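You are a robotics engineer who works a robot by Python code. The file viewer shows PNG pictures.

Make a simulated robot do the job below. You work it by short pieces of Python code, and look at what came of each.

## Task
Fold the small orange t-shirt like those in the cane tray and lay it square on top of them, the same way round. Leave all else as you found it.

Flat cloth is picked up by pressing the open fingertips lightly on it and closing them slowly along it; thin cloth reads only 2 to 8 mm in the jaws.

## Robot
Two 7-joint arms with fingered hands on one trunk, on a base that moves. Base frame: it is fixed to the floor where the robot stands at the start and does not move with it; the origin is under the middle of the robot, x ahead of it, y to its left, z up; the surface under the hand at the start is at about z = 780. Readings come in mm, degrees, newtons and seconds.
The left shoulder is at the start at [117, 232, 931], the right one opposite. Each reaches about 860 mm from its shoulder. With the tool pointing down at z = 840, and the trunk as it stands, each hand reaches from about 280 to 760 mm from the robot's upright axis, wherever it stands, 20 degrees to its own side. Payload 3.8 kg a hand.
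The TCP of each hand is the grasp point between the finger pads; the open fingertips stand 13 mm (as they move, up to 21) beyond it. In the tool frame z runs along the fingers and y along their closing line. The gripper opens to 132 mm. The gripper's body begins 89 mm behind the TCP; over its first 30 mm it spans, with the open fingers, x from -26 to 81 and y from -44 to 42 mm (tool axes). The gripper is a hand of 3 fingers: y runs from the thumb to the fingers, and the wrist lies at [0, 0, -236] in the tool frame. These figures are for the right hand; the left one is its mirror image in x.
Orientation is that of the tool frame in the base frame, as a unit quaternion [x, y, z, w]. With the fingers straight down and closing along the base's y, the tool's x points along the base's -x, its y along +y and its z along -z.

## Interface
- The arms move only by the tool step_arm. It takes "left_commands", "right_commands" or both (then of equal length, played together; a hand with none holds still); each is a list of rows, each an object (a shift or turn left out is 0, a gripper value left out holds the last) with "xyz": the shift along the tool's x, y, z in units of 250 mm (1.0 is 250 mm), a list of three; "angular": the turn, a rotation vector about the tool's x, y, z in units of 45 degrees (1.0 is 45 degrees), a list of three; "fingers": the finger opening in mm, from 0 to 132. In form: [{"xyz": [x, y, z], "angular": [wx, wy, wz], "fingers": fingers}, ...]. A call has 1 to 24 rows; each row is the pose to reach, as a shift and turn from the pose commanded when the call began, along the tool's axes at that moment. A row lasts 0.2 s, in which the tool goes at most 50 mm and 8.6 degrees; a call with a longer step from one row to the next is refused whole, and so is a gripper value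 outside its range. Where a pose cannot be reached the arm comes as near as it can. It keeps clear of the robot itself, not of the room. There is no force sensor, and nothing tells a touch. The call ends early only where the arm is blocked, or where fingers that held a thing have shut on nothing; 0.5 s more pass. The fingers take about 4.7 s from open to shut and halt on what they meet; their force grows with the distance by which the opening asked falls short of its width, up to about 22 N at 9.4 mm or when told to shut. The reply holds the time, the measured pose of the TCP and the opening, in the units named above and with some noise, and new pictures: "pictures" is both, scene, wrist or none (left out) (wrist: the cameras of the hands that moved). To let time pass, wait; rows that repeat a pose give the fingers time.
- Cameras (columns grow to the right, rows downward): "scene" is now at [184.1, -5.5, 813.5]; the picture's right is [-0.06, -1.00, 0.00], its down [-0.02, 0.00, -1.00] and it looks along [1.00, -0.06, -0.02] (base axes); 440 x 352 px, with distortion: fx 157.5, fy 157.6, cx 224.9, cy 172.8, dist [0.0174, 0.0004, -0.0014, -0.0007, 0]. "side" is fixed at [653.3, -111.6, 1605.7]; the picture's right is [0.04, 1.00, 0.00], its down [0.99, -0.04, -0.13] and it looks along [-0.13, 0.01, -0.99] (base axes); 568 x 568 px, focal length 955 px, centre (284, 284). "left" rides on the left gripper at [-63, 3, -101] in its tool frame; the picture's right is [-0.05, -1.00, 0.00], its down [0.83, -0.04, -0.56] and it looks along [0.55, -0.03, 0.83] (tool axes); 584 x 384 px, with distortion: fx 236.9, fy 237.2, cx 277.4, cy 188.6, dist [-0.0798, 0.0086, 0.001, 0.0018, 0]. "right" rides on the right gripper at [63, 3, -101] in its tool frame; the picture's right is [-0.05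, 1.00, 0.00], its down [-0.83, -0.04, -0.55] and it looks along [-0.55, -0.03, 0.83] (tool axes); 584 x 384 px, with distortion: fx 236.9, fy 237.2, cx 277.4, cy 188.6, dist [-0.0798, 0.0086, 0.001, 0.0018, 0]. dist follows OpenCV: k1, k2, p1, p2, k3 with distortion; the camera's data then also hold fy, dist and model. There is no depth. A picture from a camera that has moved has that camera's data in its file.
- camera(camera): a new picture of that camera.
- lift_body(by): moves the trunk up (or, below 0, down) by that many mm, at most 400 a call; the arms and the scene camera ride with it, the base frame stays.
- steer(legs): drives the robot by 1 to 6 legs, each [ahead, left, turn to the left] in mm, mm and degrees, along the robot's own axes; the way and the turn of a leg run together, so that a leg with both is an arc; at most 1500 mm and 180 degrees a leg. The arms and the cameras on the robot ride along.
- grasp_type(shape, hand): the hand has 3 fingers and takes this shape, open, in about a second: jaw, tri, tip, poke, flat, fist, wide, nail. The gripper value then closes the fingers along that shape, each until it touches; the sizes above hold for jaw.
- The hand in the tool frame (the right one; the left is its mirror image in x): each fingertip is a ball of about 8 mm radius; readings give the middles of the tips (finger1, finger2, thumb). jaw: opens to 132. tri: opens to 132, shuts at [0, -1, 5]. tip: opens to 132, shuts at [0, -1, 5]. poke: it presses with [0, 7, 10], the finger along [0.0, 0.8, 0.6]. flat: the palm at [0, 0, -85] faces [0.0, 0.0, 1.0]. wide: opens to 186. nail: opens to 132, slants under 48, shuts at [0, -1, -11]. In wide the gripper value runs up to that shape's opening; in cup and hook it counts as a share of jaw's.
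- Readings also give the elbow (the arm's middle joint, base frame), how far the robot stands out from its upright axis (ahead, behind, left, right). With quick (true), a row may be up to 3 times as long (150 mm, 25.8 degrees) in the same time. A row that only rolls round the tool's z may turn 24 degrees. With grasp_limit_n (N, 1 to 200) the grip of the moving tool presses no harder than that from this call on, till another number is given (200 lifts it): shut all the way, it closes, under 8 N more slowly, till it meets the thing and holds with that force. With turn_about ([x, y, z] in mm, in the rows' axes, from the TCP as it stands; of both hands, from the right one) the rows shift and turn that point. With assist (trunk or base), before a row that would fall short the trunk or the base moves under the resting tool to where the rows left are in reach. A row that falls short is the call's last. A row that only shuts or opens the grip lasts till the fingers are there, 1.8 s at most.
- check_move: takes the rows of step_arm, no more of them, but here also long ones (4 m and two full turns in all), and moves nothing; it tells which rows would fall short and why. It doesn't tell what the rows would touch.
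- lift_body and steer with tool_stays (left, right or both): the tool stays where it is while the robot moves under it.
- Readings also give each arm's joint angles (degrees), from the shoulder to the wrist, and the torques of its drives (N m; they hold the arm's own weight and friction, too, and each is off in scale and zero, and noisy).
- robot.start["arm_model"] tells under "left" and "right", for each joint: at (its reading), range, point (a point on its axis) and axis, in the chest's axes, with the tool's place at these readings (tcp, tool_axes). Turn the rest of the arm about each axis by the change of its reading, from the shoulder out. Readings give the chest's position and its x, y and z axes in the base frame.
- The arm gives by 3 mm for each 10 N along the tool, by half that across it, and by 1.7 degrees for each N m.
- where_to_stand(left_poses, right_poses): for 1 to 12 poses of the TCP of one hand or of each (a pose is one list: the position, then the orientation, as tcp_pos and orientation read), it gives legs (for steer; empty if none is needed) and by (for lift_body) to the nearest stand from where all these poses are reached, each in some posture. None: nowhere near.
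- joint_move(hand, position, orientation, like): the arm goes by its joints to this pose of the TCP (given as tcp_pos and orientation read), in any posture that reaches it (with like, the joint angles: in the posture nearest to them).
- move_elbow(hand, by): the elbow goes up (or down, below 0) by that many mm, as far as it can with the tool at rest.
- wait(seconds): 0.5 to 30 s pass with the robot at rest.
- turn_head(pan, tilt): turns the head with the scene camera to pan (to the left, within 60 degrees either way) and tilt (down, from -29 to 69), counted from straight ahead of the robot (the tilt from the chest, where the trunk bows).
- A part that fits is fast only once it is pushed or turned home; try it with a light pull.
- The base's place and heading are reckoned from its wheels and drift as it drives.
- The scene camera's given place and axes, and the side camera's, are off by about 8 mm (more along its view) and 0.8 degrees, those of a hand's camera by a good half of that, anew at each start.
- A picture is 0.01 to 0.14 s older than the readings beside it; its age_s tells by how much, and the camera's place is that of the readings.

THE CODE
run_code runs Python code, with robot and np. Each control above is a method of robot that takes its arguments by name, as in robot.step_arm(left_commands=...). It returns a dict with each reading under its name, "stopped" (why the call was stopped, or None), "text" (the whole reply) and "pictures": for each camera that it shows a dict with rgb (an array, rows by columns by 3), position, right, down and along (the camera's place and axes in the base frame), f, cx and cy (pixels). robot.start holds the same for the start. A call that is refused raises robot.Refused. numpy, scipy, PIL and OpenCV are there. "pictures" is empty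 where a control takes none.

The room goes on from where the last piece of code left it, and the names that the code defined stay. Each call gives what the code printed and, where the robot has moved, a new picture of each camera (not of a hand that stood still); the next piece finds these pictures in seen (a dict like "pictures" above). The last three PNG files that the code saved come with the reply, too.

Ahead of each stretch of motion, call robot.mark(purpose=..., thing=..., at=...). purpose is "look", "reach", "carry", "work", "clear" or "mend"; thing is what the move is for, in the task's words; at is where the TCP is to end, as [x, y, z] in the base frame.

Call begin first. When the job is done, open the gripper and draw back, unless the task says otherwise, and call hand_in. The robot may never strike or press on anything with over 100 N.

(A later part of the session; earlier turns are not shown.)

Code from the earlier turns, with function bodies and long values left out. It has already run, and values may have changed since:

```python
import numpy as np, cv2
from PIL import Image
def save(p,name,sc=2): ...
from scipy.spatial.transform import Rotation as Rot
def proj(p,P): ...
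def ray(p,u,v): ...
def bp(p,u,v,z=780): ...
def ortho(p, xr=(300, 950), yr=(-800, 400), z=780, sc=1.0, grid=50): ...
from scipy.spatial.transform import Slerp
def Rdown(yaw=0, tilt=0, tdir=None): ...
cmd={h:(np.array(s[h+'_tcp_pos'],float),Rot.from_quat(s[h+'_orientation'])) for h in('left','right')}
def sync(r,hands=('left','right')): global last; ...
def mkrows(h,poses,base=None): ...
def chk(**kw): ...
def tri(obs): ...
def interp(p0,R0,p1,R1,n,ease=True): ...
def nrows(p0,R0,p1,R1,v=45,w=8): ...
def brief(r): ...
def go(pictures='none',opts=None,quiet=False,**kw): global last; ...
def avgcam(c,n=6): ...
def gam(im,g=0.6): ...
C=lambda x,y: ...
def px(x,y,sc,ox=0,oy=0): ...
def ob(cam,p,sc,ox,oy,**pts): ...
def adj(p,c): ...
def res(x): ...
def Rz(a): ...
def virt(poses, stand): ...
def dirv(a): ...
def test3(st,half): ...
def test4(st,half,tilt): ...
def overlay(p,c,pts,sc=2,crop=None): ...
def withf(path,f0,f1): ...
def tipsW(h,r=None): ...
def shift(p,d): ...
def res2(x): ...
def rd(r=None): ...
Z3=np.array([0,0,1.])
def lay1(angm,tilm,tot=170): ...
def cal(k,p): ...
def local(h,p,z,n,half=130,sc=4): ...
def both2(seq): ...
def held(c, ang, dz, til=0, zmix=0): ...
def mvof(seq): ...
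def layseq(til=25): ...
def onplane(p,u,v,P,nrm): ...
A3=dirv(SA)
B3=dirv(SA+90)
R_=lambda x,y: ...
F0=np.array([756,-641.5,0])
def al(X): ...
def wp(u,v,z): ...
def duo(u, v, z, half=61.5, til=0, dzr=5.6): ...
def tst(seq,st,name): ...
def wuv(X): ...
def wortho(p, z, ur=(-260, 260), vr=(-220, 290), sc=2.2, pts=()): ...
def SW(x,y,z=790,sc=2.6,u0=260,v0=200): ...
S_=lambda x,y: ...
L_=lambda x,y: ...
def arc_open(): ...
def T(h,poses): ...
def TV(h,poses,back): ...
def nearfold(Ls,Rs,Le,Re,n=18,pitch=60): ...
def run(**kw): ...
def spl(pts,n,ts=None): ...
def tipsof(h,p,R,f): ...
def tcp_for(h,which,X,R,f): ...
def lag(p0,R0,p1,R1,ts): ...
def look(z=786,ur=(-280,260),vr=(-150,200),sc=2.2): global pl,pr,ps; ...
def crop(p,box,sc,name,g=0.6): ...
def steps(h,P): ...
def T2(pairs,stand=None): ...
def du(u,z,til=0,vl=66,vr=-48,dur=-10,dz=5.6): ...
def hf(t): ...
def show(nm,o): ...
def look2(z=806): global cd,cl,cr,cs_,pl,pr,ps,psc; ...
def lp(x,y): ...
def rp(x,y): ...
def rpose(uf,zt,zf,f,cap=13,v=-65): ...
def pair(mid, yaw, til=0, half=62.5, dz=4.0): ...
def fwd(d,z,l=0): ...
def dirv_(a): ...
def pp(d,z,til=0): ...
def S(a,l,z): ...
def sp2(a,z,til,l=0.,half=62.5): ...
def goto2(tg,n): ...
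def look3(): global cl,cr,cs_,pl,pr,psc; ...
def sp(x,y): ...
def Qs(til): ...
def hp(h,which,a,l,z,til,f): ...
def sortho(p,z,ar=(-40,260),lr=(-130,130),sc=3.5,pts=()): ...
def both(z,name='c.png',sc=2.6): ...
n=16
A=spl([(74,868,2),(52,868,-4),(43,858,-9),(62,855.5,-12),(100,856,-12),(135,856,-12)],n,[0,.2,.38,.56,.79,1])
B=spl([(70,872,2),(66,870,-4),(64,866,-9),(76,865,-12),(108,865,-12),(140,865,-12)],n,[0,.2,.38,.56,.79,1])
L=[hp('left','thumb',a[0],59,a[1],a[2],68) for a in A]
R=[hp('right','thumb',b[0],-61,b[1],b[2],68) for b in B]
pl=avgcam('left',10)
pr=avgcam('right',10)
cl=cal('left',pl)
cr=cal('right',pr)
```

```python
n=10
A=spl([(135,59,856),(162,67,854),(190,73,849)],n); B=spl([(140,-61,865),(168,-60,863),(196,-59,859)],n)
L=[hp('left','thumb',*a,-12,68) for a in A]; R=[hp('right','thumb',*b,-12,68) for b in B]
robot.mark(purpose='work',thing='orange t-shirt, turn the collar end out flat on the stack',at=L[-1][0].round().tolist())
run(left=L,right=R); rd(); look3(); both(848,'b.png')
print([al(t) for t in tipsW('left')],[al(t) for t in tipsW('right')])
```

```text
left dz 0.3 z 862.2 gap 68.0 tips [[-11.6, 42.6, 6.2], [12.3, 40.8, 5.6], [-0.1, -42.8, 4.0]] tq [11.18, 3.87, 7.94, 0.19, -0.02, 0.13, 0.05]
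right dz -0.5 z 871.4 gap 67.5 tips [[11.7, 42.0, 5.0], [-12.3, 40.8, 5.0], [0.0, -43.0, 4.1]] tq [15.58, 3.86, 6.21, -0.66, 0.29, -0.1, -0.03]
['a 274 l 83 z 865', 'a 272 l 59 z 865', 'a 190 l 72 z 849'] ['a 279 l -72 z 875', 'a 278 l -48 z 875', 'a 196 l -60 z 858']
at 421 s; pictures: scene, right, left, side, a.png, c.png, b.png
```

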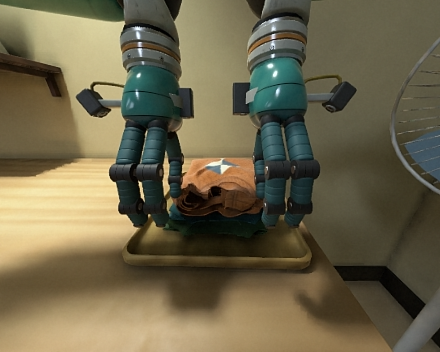

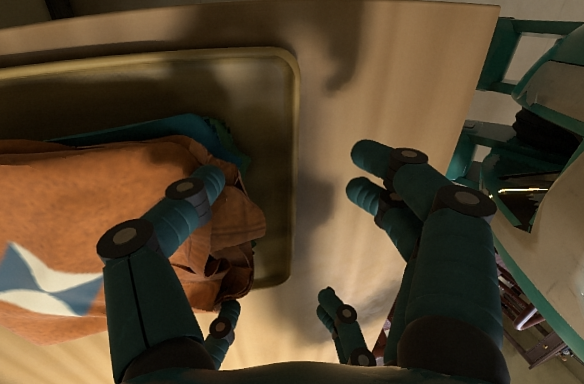

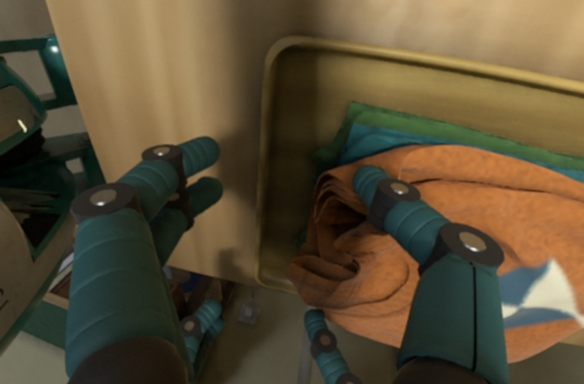

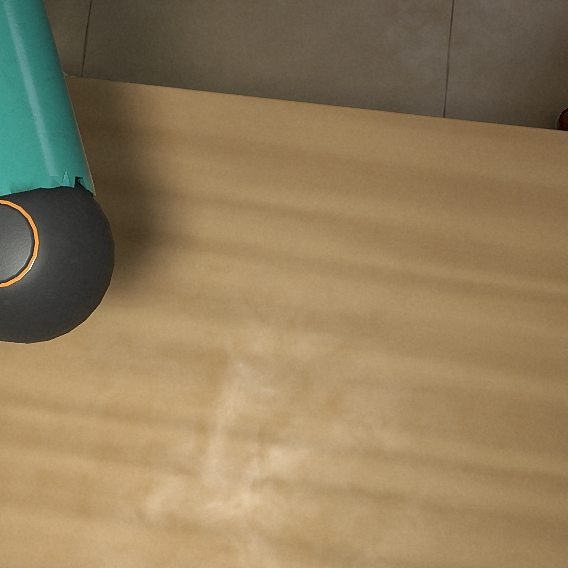

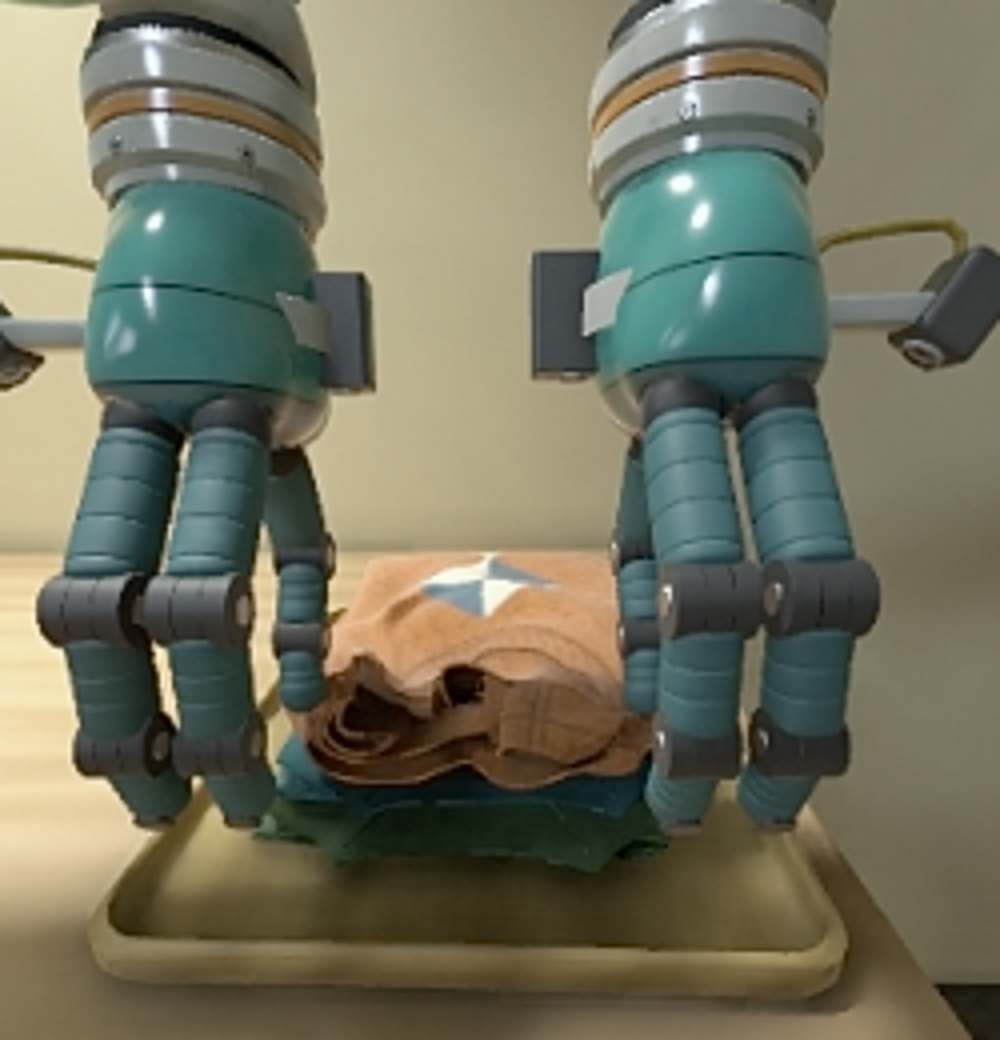

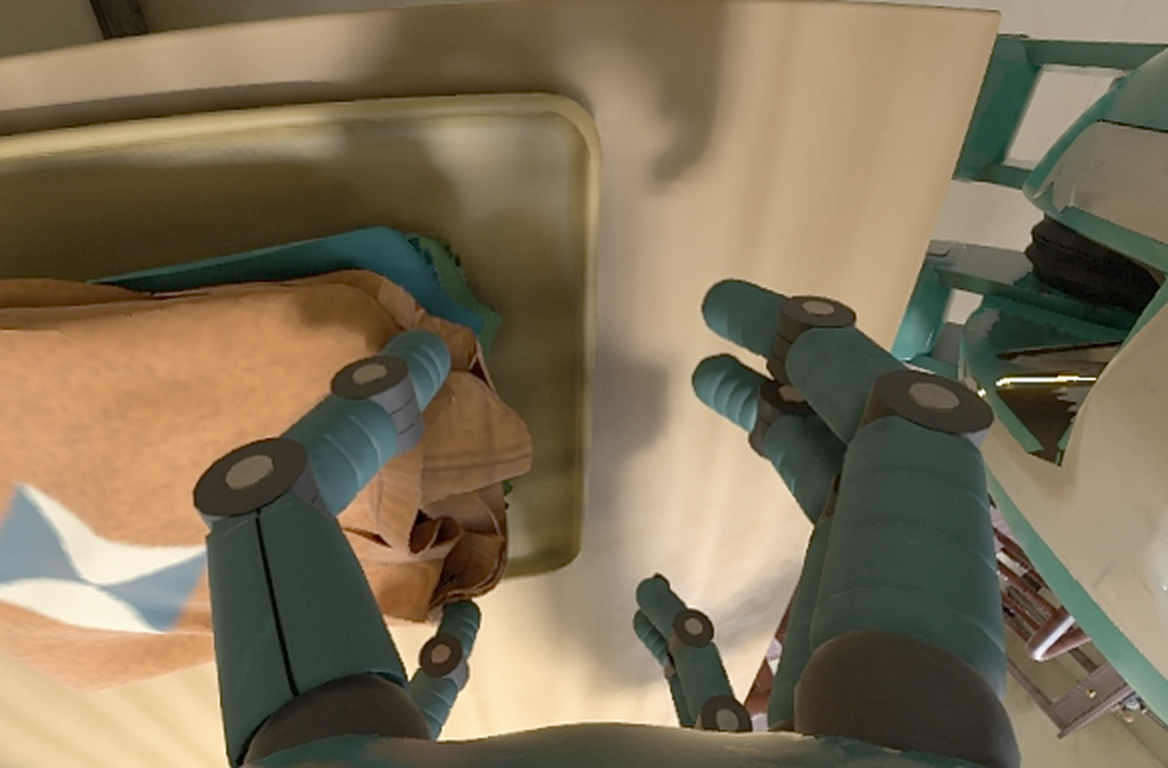

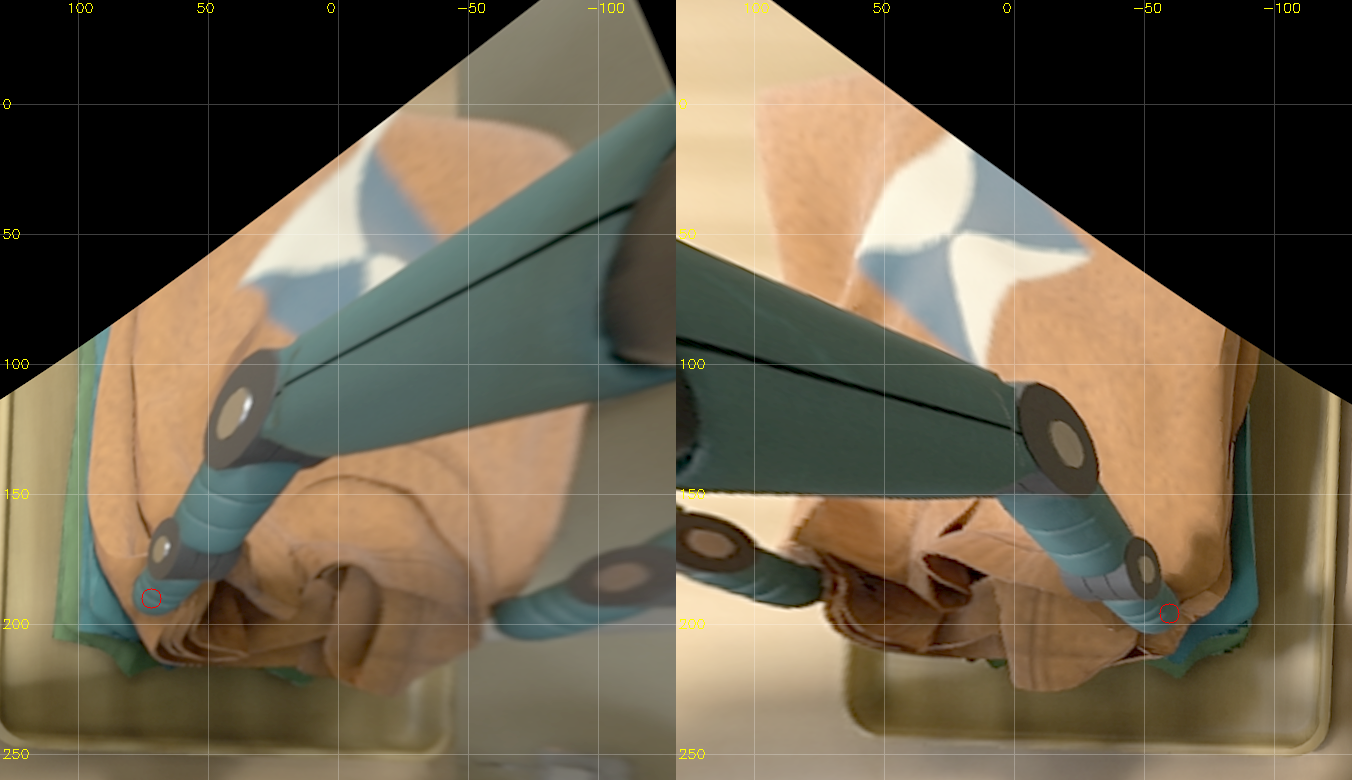

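```python
pl=avgcam('left',10); pr=avgcam('right',10); psc=avgcam('scene',12); cl=cal('left',pl); cr=cal('right',pr); cs_=cal('scene',psc)
crop(pl,(270,120,480,350),4,'a.png',0.5); crop(pr,(130,120,290,340),4,'b.png',0.5); crop(psc,(160,148,280,238),9,'c.png',0.55)
```

```text
at 421 s; pictures: a.png, b.png, c.png
```

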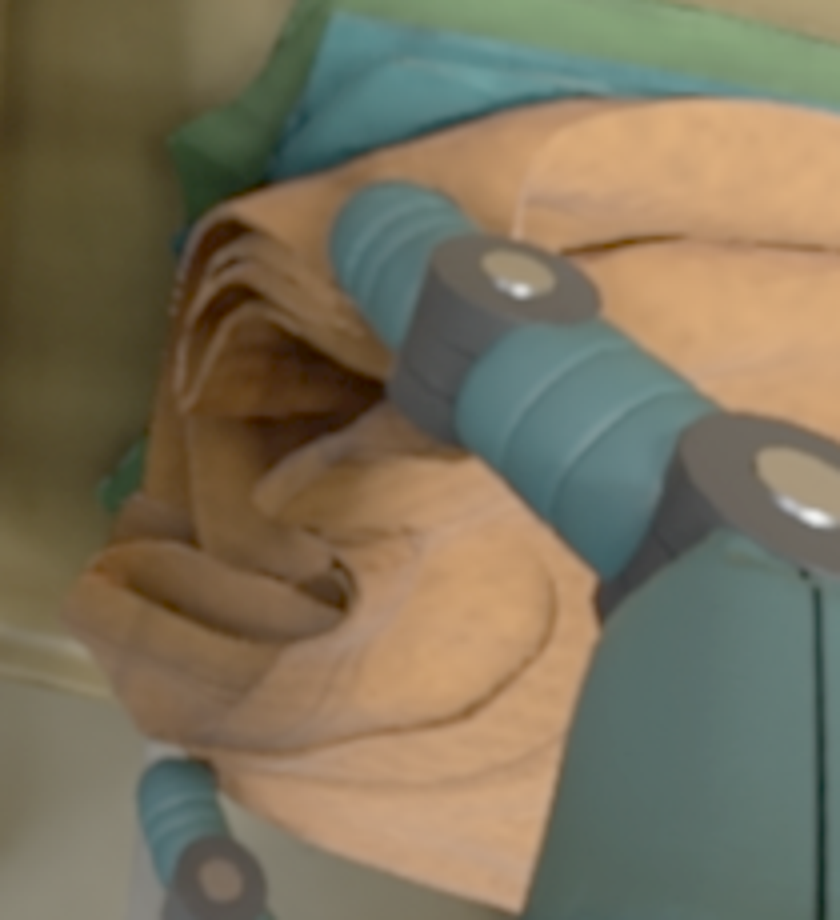

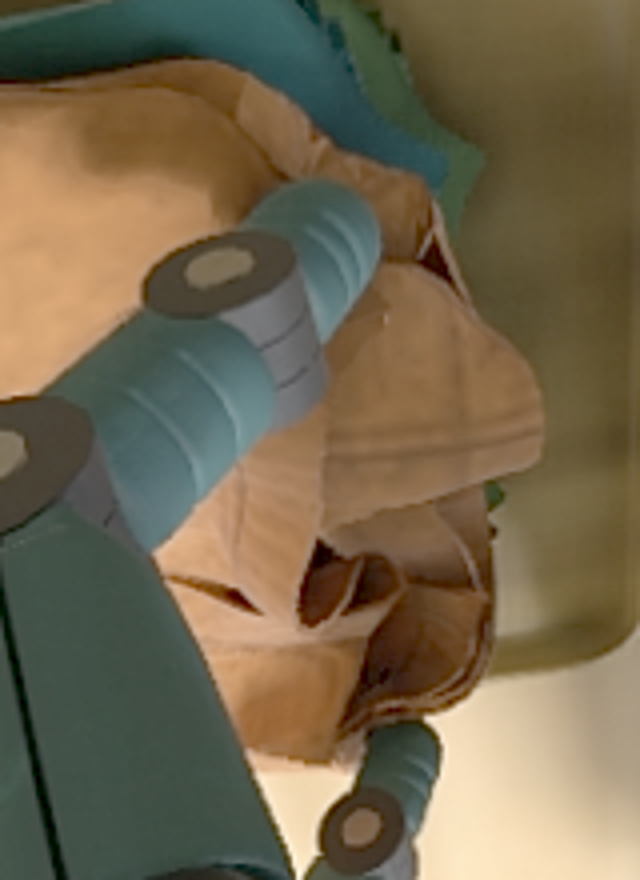

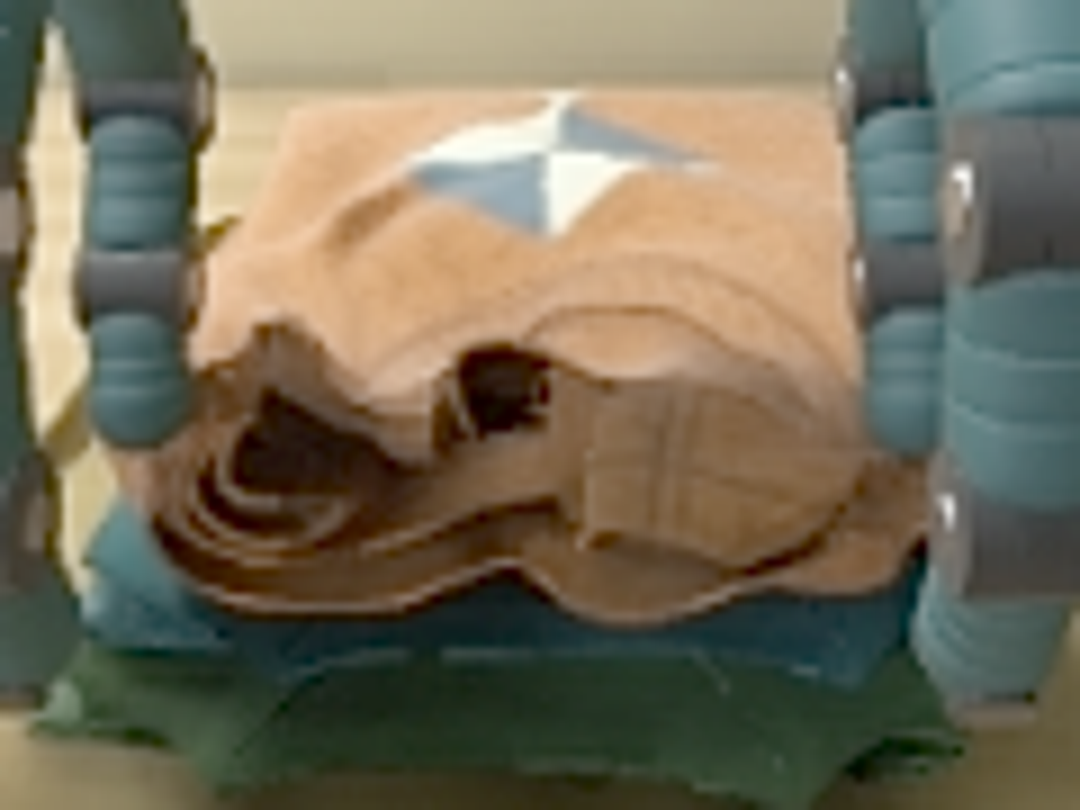

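```python
def lp(x,y): return 270+x/4,120+y/4
def rp(x,y): return 130+x/4,120+y/4
def sp(x,y): return 160+x/9,148+y/9
def sh(nm,o):
    X,e=tri(o); print(nm,al(X),e)
sh('curl tip',[(cr,*rp(335,752)),(cs_,*sp(272,322))])
sh('curl mouth top',[(cr,*rp(345,728)),(cs_,*sp(265,392))])
sh('collar fold',[(cl,*lp(255,497)),(cr,*rp(375,635)),(cs_,*sp(410,465))])
sh('neck buckle',[(cl,*lp(352,585)),(cr,*rp(305,622)),(cs_,*sp(490,348))])
sh('flap corner',[(cl,*lp(95,568)),(cr,*rp(540,465)),(cs_,*sp(590,540))])
sh('star centre',[(cr,103/2,585/2),(cs_,*sp(553,150))])
sh('star near',[(cr,205/2,548/2),(cs_,*sp(548,238))])
sh('star left',[(cl,553,259),(cr,168/2,630/2),(cs_,*sp(408,168))])
sh('hem low left',[(cl,*lp(178,310)),(cs_,*sp(270,608))])
sh('left fold corner',[(cr,78/2,690/2),(cs_,*sp(298,103))])
```

```text
curl tip a 177 l 49 z 865 [[0.7, -3.4], [-0.7, -1.4]]
curl mouth top a 180 l 53 z 855 [[1.6, -7.1], [-1.6, -3.0]]
collar fold a 196 l 24 z 852 [[4.7, -0.6], [7.3, -11.1], [-1.7, -4.9]]
neck buckle a 180 l 12 z 860 [[1.0, 4.1], [1.3, -6.1], [-2.3, -0.9]]
flap corner a 224 l -5 z 850 [[-2.6, 1.4], [-1.6, -5.3], [-2.6, -1.5]]
star centre a 79 l 1 z 864 [[2.5, -5.3], [-0.7, -1.4]]
star near a 110 l 2 z 854 [[2.1, -5.2], [-0.8, -1.5]]
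star left a 76 l 40 z 857 [[-0.4, 4.9], [0.1, -5.3], [-2.0, -0.6]]
hem low left a 216 l 42 z 830 [[-0.9, -2.1], [0.8, -0.8]]
left fold corner a 19 l 76 z 858 [[1.7, -3.8], [-0.4, -1.1]]
at 421 s; pictures: none, as the robot has not moved
```

```python
n=20
A=spl([(190,72,849),(181,71,872),(166,50,883),(159,29,870),(167,31,859),(185,57,855),(202,84,847),(208,94,848)],n,[0,.14,.29,.44,.55,.73,.91,1])
B=spl([(196,-59,859),(200,-68,885),(196,-100,912)],6)
L=[hp('left','thumb',*a,-12,68) for a in A]; R=[hp('right','thumb',*b,-12,68) for b in B]; R+=[R[-1]]*(n-len(R))
print(np.round(A))
robot.mark(purpose='work',thing='orange t-shirt, turn the left shoulder out flat',at=L[-1][0].round().tolist())
run(left=L,right=R); rd()
def look4(z=848):
    global pl,pr,psc,cl,cr,cs_
    pl=avgcam('left',6); pr=avgcam('right',6); psc=avgcam('scene',10); cl=cal('left',pl); cr=cal('right',pr); cs_=cal('scene',psc)
    crop(psc,(160,148,280,238),9,'a.png',0.55); both(z,'b.png')
    print([al(t) for t in tipsW('left')],[al(t) for t in tipsW('right')])
look4()
```

```text
[[188.  73. 855.]
 [186.  73. 861.]
 [183.  72. 868.]
 [179.  69. 875.]
 [174.  63. 880.]
 [168.  54. 883.]
 [163.  44. 882.]
 [160.  35. 877.]
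 [159.  29. 870.]
 [162.  28. 863.]
 [168.  32. 858.]
 [174.  39. 857.]
 [180.  48. 856.]
 [185.  58. 855.]
 [191.  66. 852.]
 [196.  74. 850.]
 [200.  81. 848.]
 [203.  86. 847.]
 [206.  91. 847.]
 [208.  94. 848.]]
left dz -0.1 z 860.8 gap 68.0 tips [[-11.6, 42.6, 6.2], [12.3, 40.8, 5.6], [-0.1, -42.8, 4.0]] tq [9.75, 3.84, 8.01, 0.96, 0.09, 0.02, -0.07]
right dz -0.4 z 924.5 gap 67.5 tips [[11.7, 42.0, 5.0], [-12.3, 40.8, 5.0], [0.0, -43.0, 4.1]] tq [14.51, 2.95, 5.95, -1.14, 0.18, -0.02, -0.02]
['a 293 l 105 z 864', 'a 291 l 81 z 864', 'a 209 l 93 z 848'] ['a 279 l -113 z 929', 'a 278 l -89 z 928', 'a 196 l -101 z 911']
at 425 s; pictures: scene, right, left, side, a.png, b.png
```

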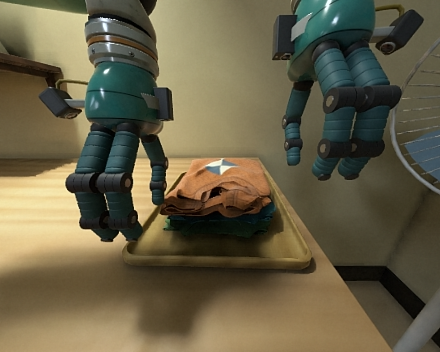

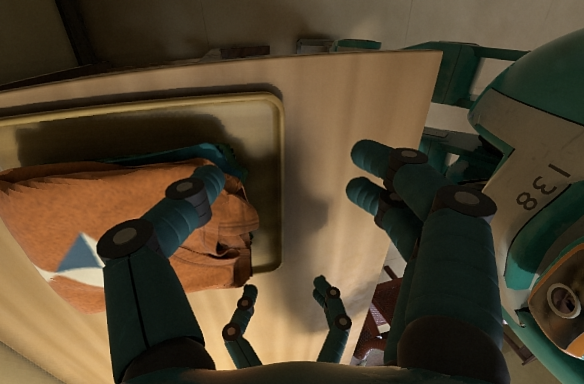

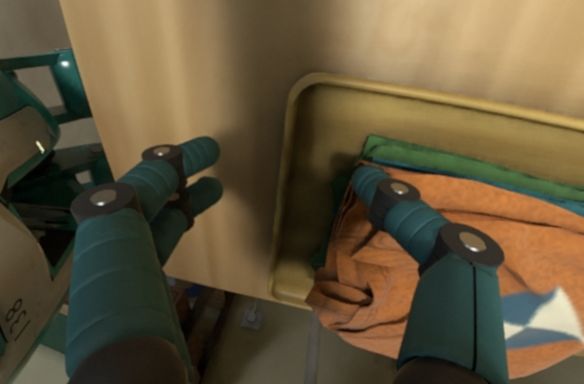

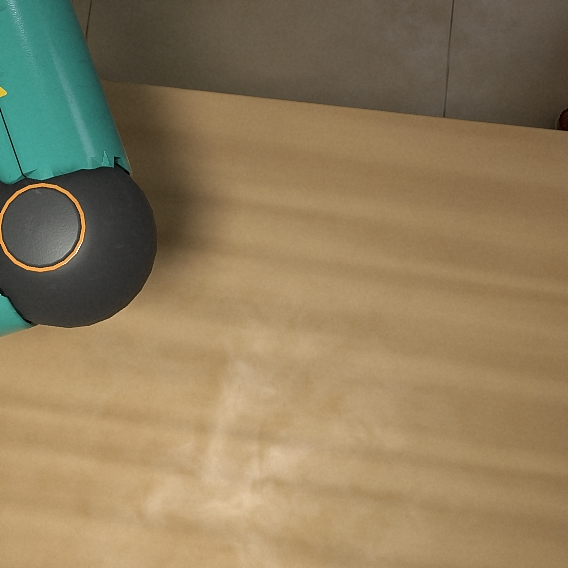

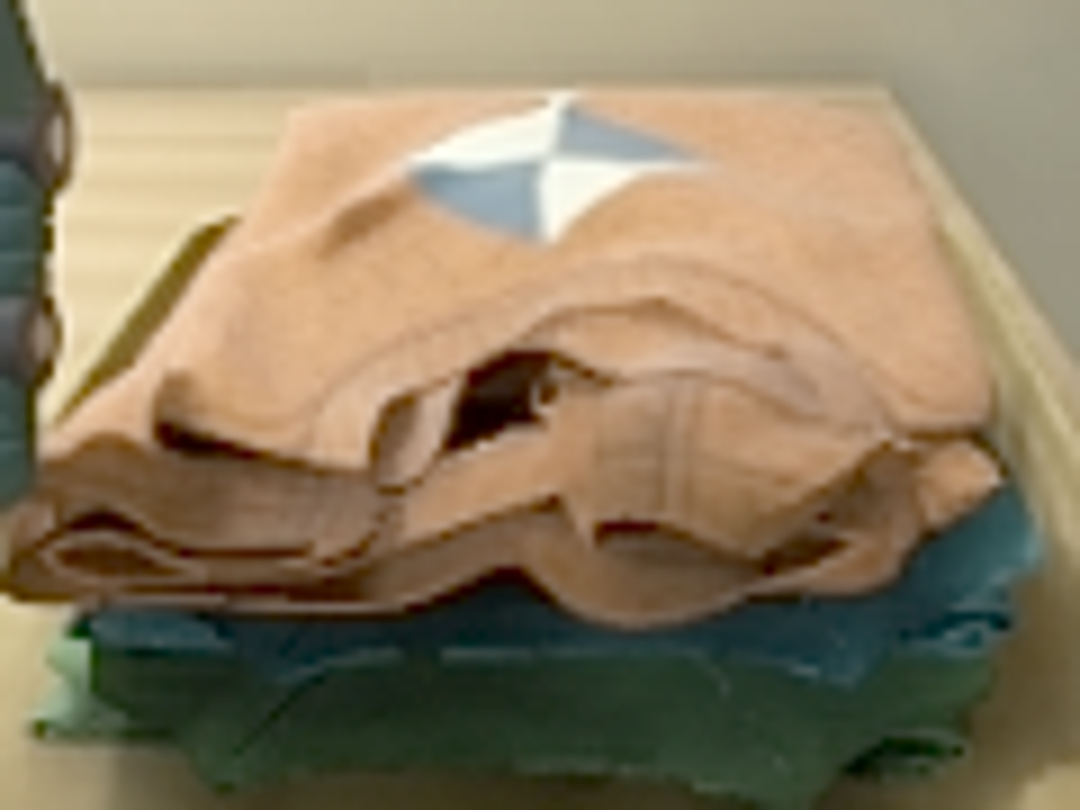

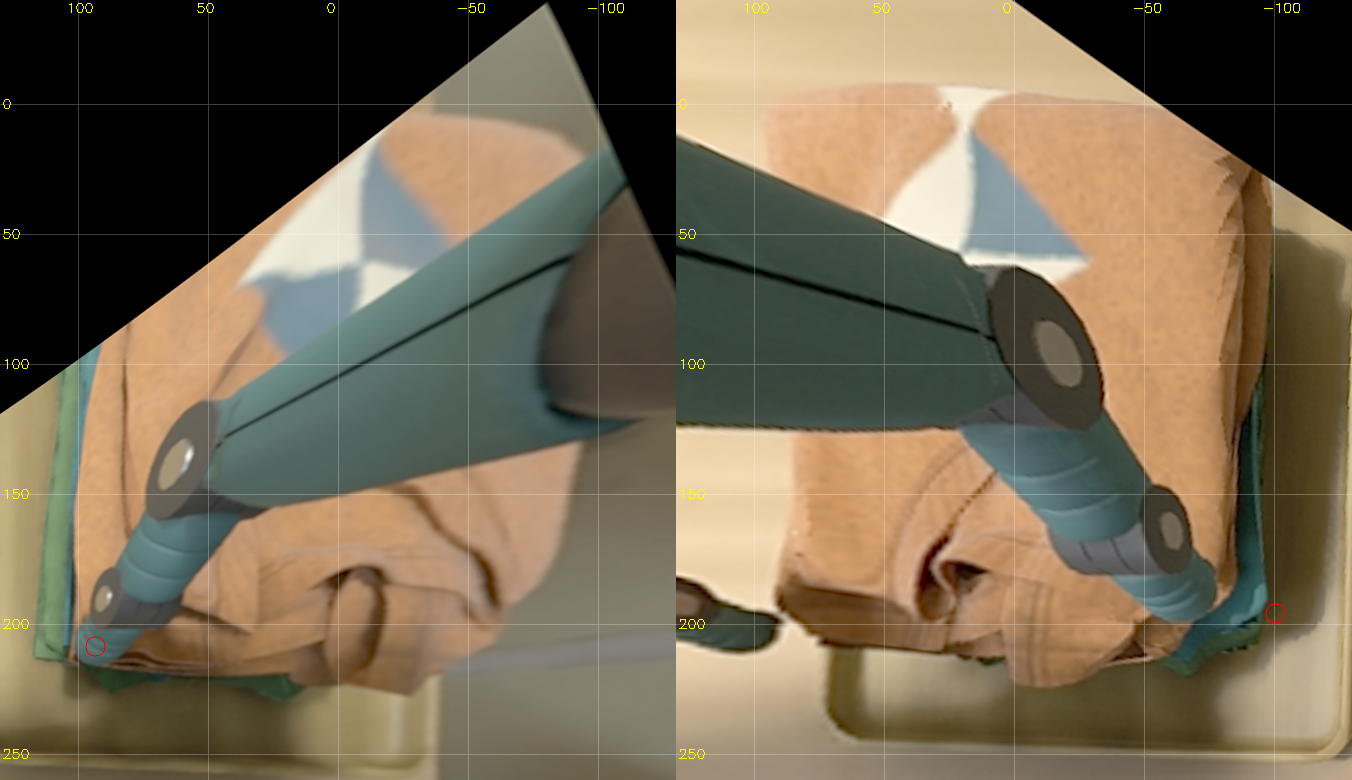

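```python
n=11
pl0,Rl0=cmd['left']; pr0,Rr0=cmd['right']
PL=spl([pl0,pl0+Z3*35+B3*8,S(150,115,955)],n,[0,.35,1]); PR=spl([pr0,(pr0+S(150,-115,959))/2,S(150,-115,959)],n)
sl=Slerp([0,1],Rot.concatenate([Rl0,Qs(0)]))
f=[68,68]+list(np.linspace(68,120,n-1)[1:])
L=[(PL[i],sl((i+1)/n),f[i]) for i in range(n)]; R=[(PR[i],sl((i+1)/n),f[i]) for i in range(n)]
robot.mark(purpose='clear',thing='orange t-shirt',at=L[-1][0].round().tolist())
run(left=L,right=R); look4(850); both(850,'b.png',3)
Image.fromarray(np.hstack([gam(pl['rgb'],0.55)[60:320,150:470],gam(pr['rgb'],0.55)[60:320,100:420]])).resize((1600,650),Image.BICUBIC).save('c.png')
```

```text
['a 218 l 126 z 950', 'a 218 l 102 z 950', 'a 81 l 115 z 950'] ['a 217 l -127 z 955', 'a 218 l -104 z 953', 'a 80 l -116 z 956']
at 428 s; pictures: scene, right, left, side, a.png, b.png, c.png
```

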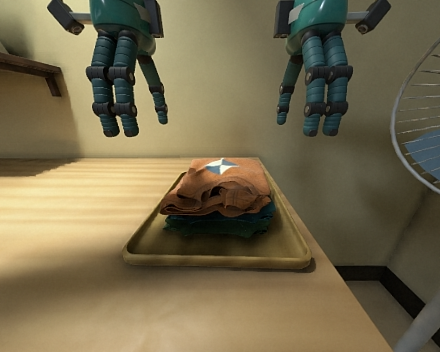

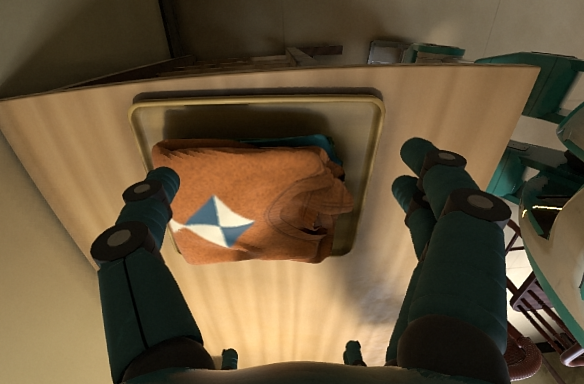

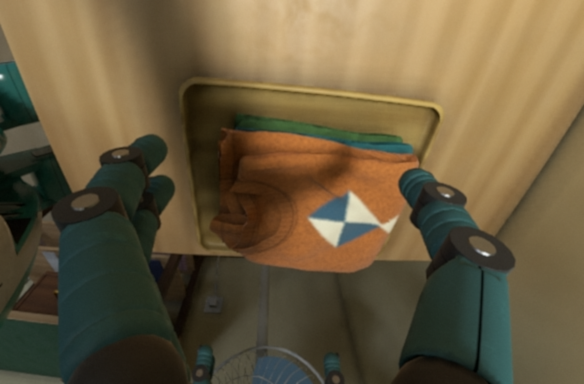

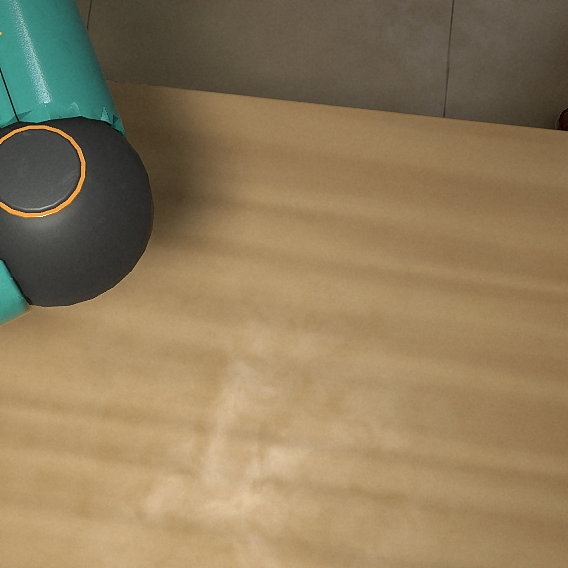

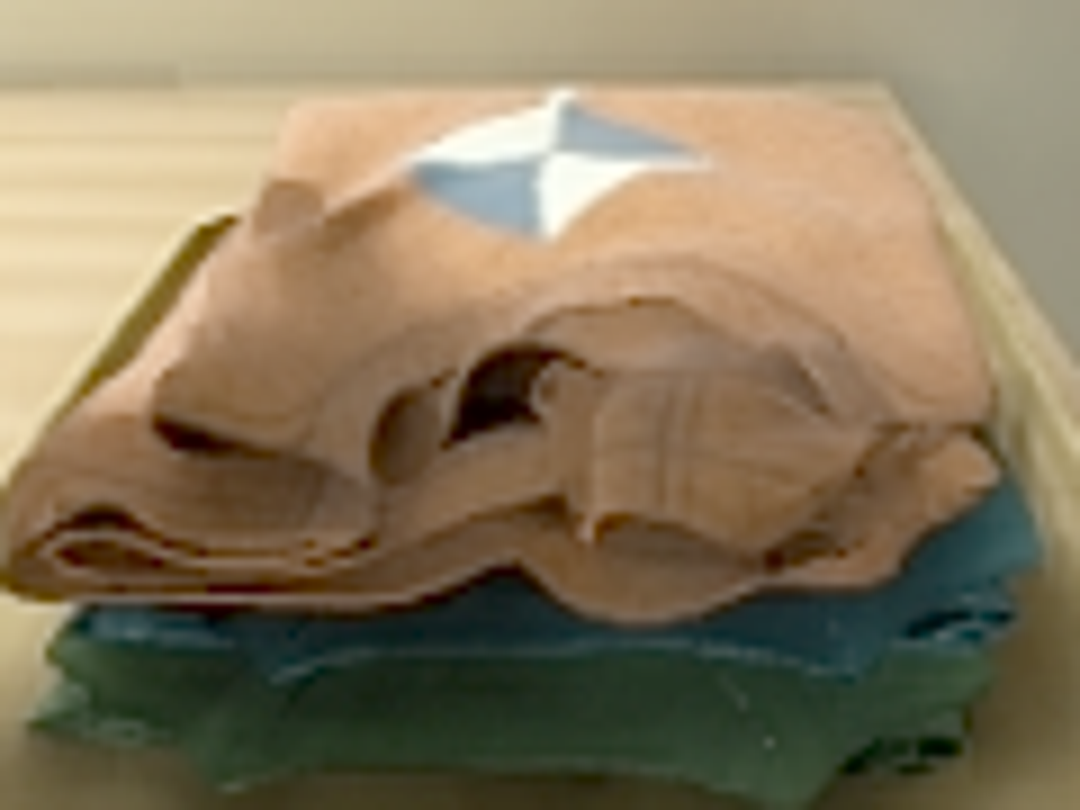

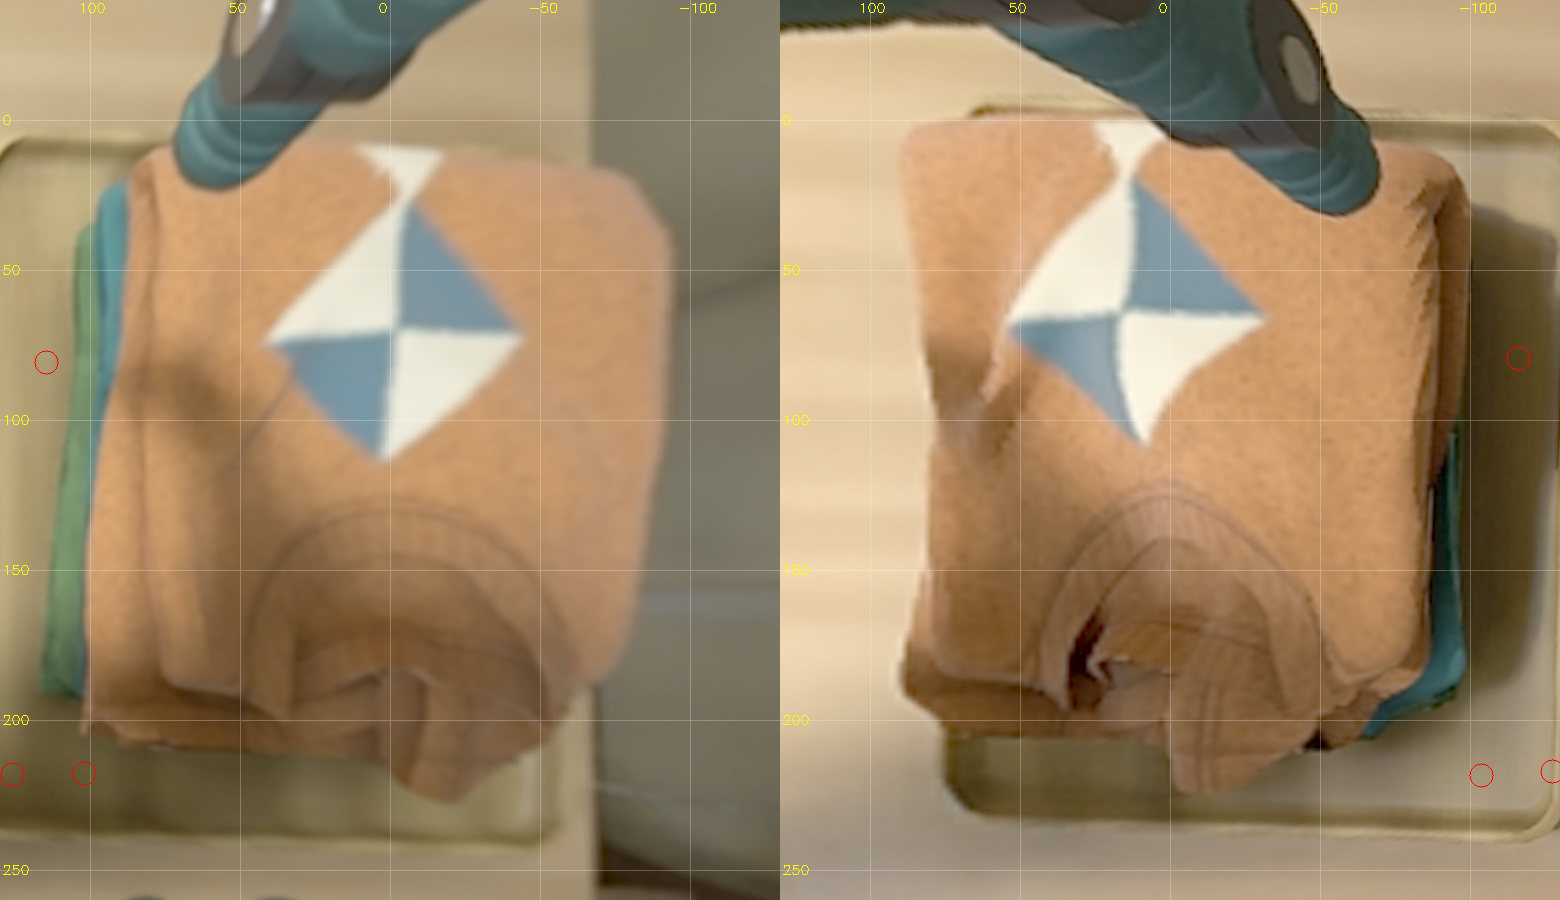

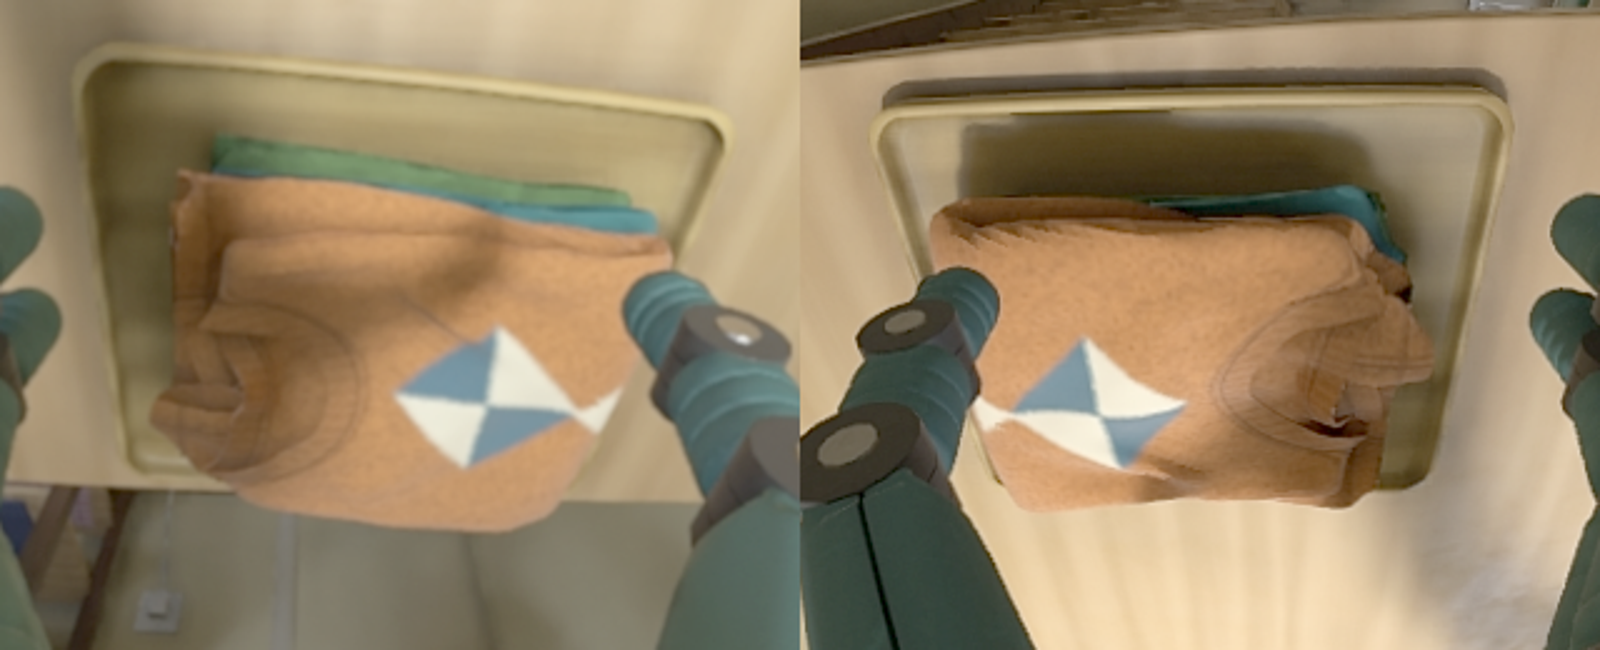

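```python
pl=avgcam('left',14); pr=avgcam('right',14); cl=cal('left',pl); cr=cal('right',pr)
def lp(x,y): return 150+x/2.5,60+y/2.5
def rp(x,y): return 100+(x-800)/2.5,60+y/2.5
def sp(x,y): return 160+x/9,148+y/9
sh('star c',[(cl,*lp(487,405)),(cr,*rp(1097,413))]); sh('star near',[(cl,*lp(395,397)),(cr,*rp(1187,403))])
sh('star left',[(cl,*lp(498,326)),(cr,*rp(1122,468))]); sh('star right',[(cl,*lp(465,468)),(cr,*rp(1085,338))])
sh('star far',[(cl,*lp(575,412)),(cr,*rp(1015,413))]); sh('neck',[(cl,*lp(362,385)),(cr,*rp(1222,388))])
sh('flap tip',[(cl,*lp(151,410)),(cr,*rp(1433,365))])
sh('L shoulder',[(cl,*lp(226,245)),(cs_,*sp(158,420))]); sh('L collar',[(cl,*lp(200,325)),(cr,*rp(1365,447))])
sh('L hem',[(cl,*lp(180,170)),(cs_,*sp(2,585))]); sh('R shoulder',[(cr,*rp(1345,228)),(cs_,*sp(990,425))]); sh('R hem',[(cr,*rp(1368,228)),(cs_,*sp(1002,480))])
sh('L fold',[(cl,*lp(668,243)),(cs_,*sp(285,130))]); sh('R fold',[(cr,*rp(935,212)),(cs_,*sp(895,130))])
sh('blue sR',[(cr,*rp(1365,190)),(cs_,*sp(1040,555))]); sh('blue fL',[(cl,*lp(655,213)),(cs_,*sp(290,180))]); sh('green sL',[(cl,*lp(215,136)),(cs_,*sp(30,722))])
# plane sweep height map
def samp(p,X):
    q=np.nan_to_num(proj(p,X),nan=-100).astype(np.float32); return cv2.remap(p['rgb'].astype(np.float32),q[...,0],q[...,1],cv2.INTER_CUBIC)
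aa,ll=np.meshgrid(np.arange(0,230,1.),np.arange(100,-100,-1.),indexing='ij')
zs=np.arange(825,876,1.); sc=[]
for z in zs:
    X=F0-aa[...,None]*A3+ll[...,None]*B3; X[...,2]=z
    I=[np.log(samp(p,X).sum(-1)+10) for p in (cl,cr)]
    I=[cv2.GaussianBlur(i,(0,0),1.2)-cv2.GaussianBlur(i,(0,0),5) for i in I]
    g=lambda x: cv2.GaussianBlur(x,(0,0),7)
    sc.append(g(I[0]*I[1])/np.sqrt(g(I[0]**2)*g(I[1]**2)+1e-12))
sc=np.array(sc); Zm=zs[sc.argmax(0)]; C=sc.max(0)
for a in range(20,220,15): print(a,' '.join(('%4d'%Zm[a,100-l] if C[a,100-l]>0.55 else '   .') for l in range(75,-80,-15)))
```

```text
star c a 71 l 5 z 860 [[2.5, 0.7], [2.3, -0.7]]
star near a 112 l 5 z 855 [[1.7, 0.3], [1.6, -0.3]]
star left a 75 l 46 z 857 [[2.1, 0.5], [1.7, -0.5]]
star right a 72 l -37 z 858 [[1.9, 0.6], [2.2, -0.6]]
star far a 30 l 3 z 861 [[1.9, 0.7], [1.8, -0.7]]
neck a 127 l 3 z 846 [[0.7, 0.1], [0.7, -0.1]]
flap tip a 225 l -12 z 852 [[0.4, -0.1], [0.4, 0.1]]
L shoulder a 188 l 70 z 846 [[0.7, 1.5], [-0.9, 0.5]]
L collar a 198 l 38 z 854 [[1.3, -0.1], [1.1, 0.1]]
L hem a 208 l 93 z 826 [[0.8, 1.3], [-1.0, 0.4]]
R shoulder a 183 l -80 z 844 [[1.2, -2.4], [-1.5, -0.8]]
R hem a 194 l -79 z 840 [[1.7, -3.3], [-2.2, -1.2]]
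L fold a 8 l 81 z 843 [[-0.1, -0.3], [0.1, -0.1]]
R fold a 16 l -96 z 846 [[0.9, -2.7], [-0.9, -0.7]]
blue sR a 194 l -88 z 824 [[1.3, -2.3], [-1.6, -0.8]]
blue fL a 5 l 84 z 824 [[0.7, 1.9], [-0.6, 0.5]]
green sL a 200 l 97 z 789 [[0.6, 1.0], [-0.8, 0.4]]
20    .    .    .    .    .    .    .    .    .    .    .
35    .    .    .  864    .    .    .    .  873    .    .
50    .    .    .  864    .  859    .    .  872    .  855
65    .    .  862    .    .    .    .    .    .    .  854
80    .    .    .    .    .    .    .    .    .    .  853
95    .    .    .    .    .    .  865  865    .    .  855
110    .    .  856  855  875    .    .    .    .    .  855
125  856    .    .    .    .    .    .    .    .    .  851
140  857    .  848  848    .    .    .  855    .    .  850
155  858  859  848    .    .    .    .  852  854  854  849
170    .    .  849  850    .    .    .    .    .  855  849
185    .    .    .  850    .    .    .  858  858    .    .
200    .    .    .    .    .    .    .    .    .    .    .
215    .    .    .    .    .    .    .    .    .    .    .
at 428 s; pictures: none, as the robot has not moved
```

```python
crop(pr,(255,125,365,275),7,'a.png',0.45); crop(pl,(200,115,310,275),7,'b.png',0.45)
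psc=avgcam('scene',20); cs_=cal('scene',psc); crop(psc,(150,148,290,244),8,'c.png',0.5)
```

```text
at 428 s; pictures: a.png, b.png, c.png
```

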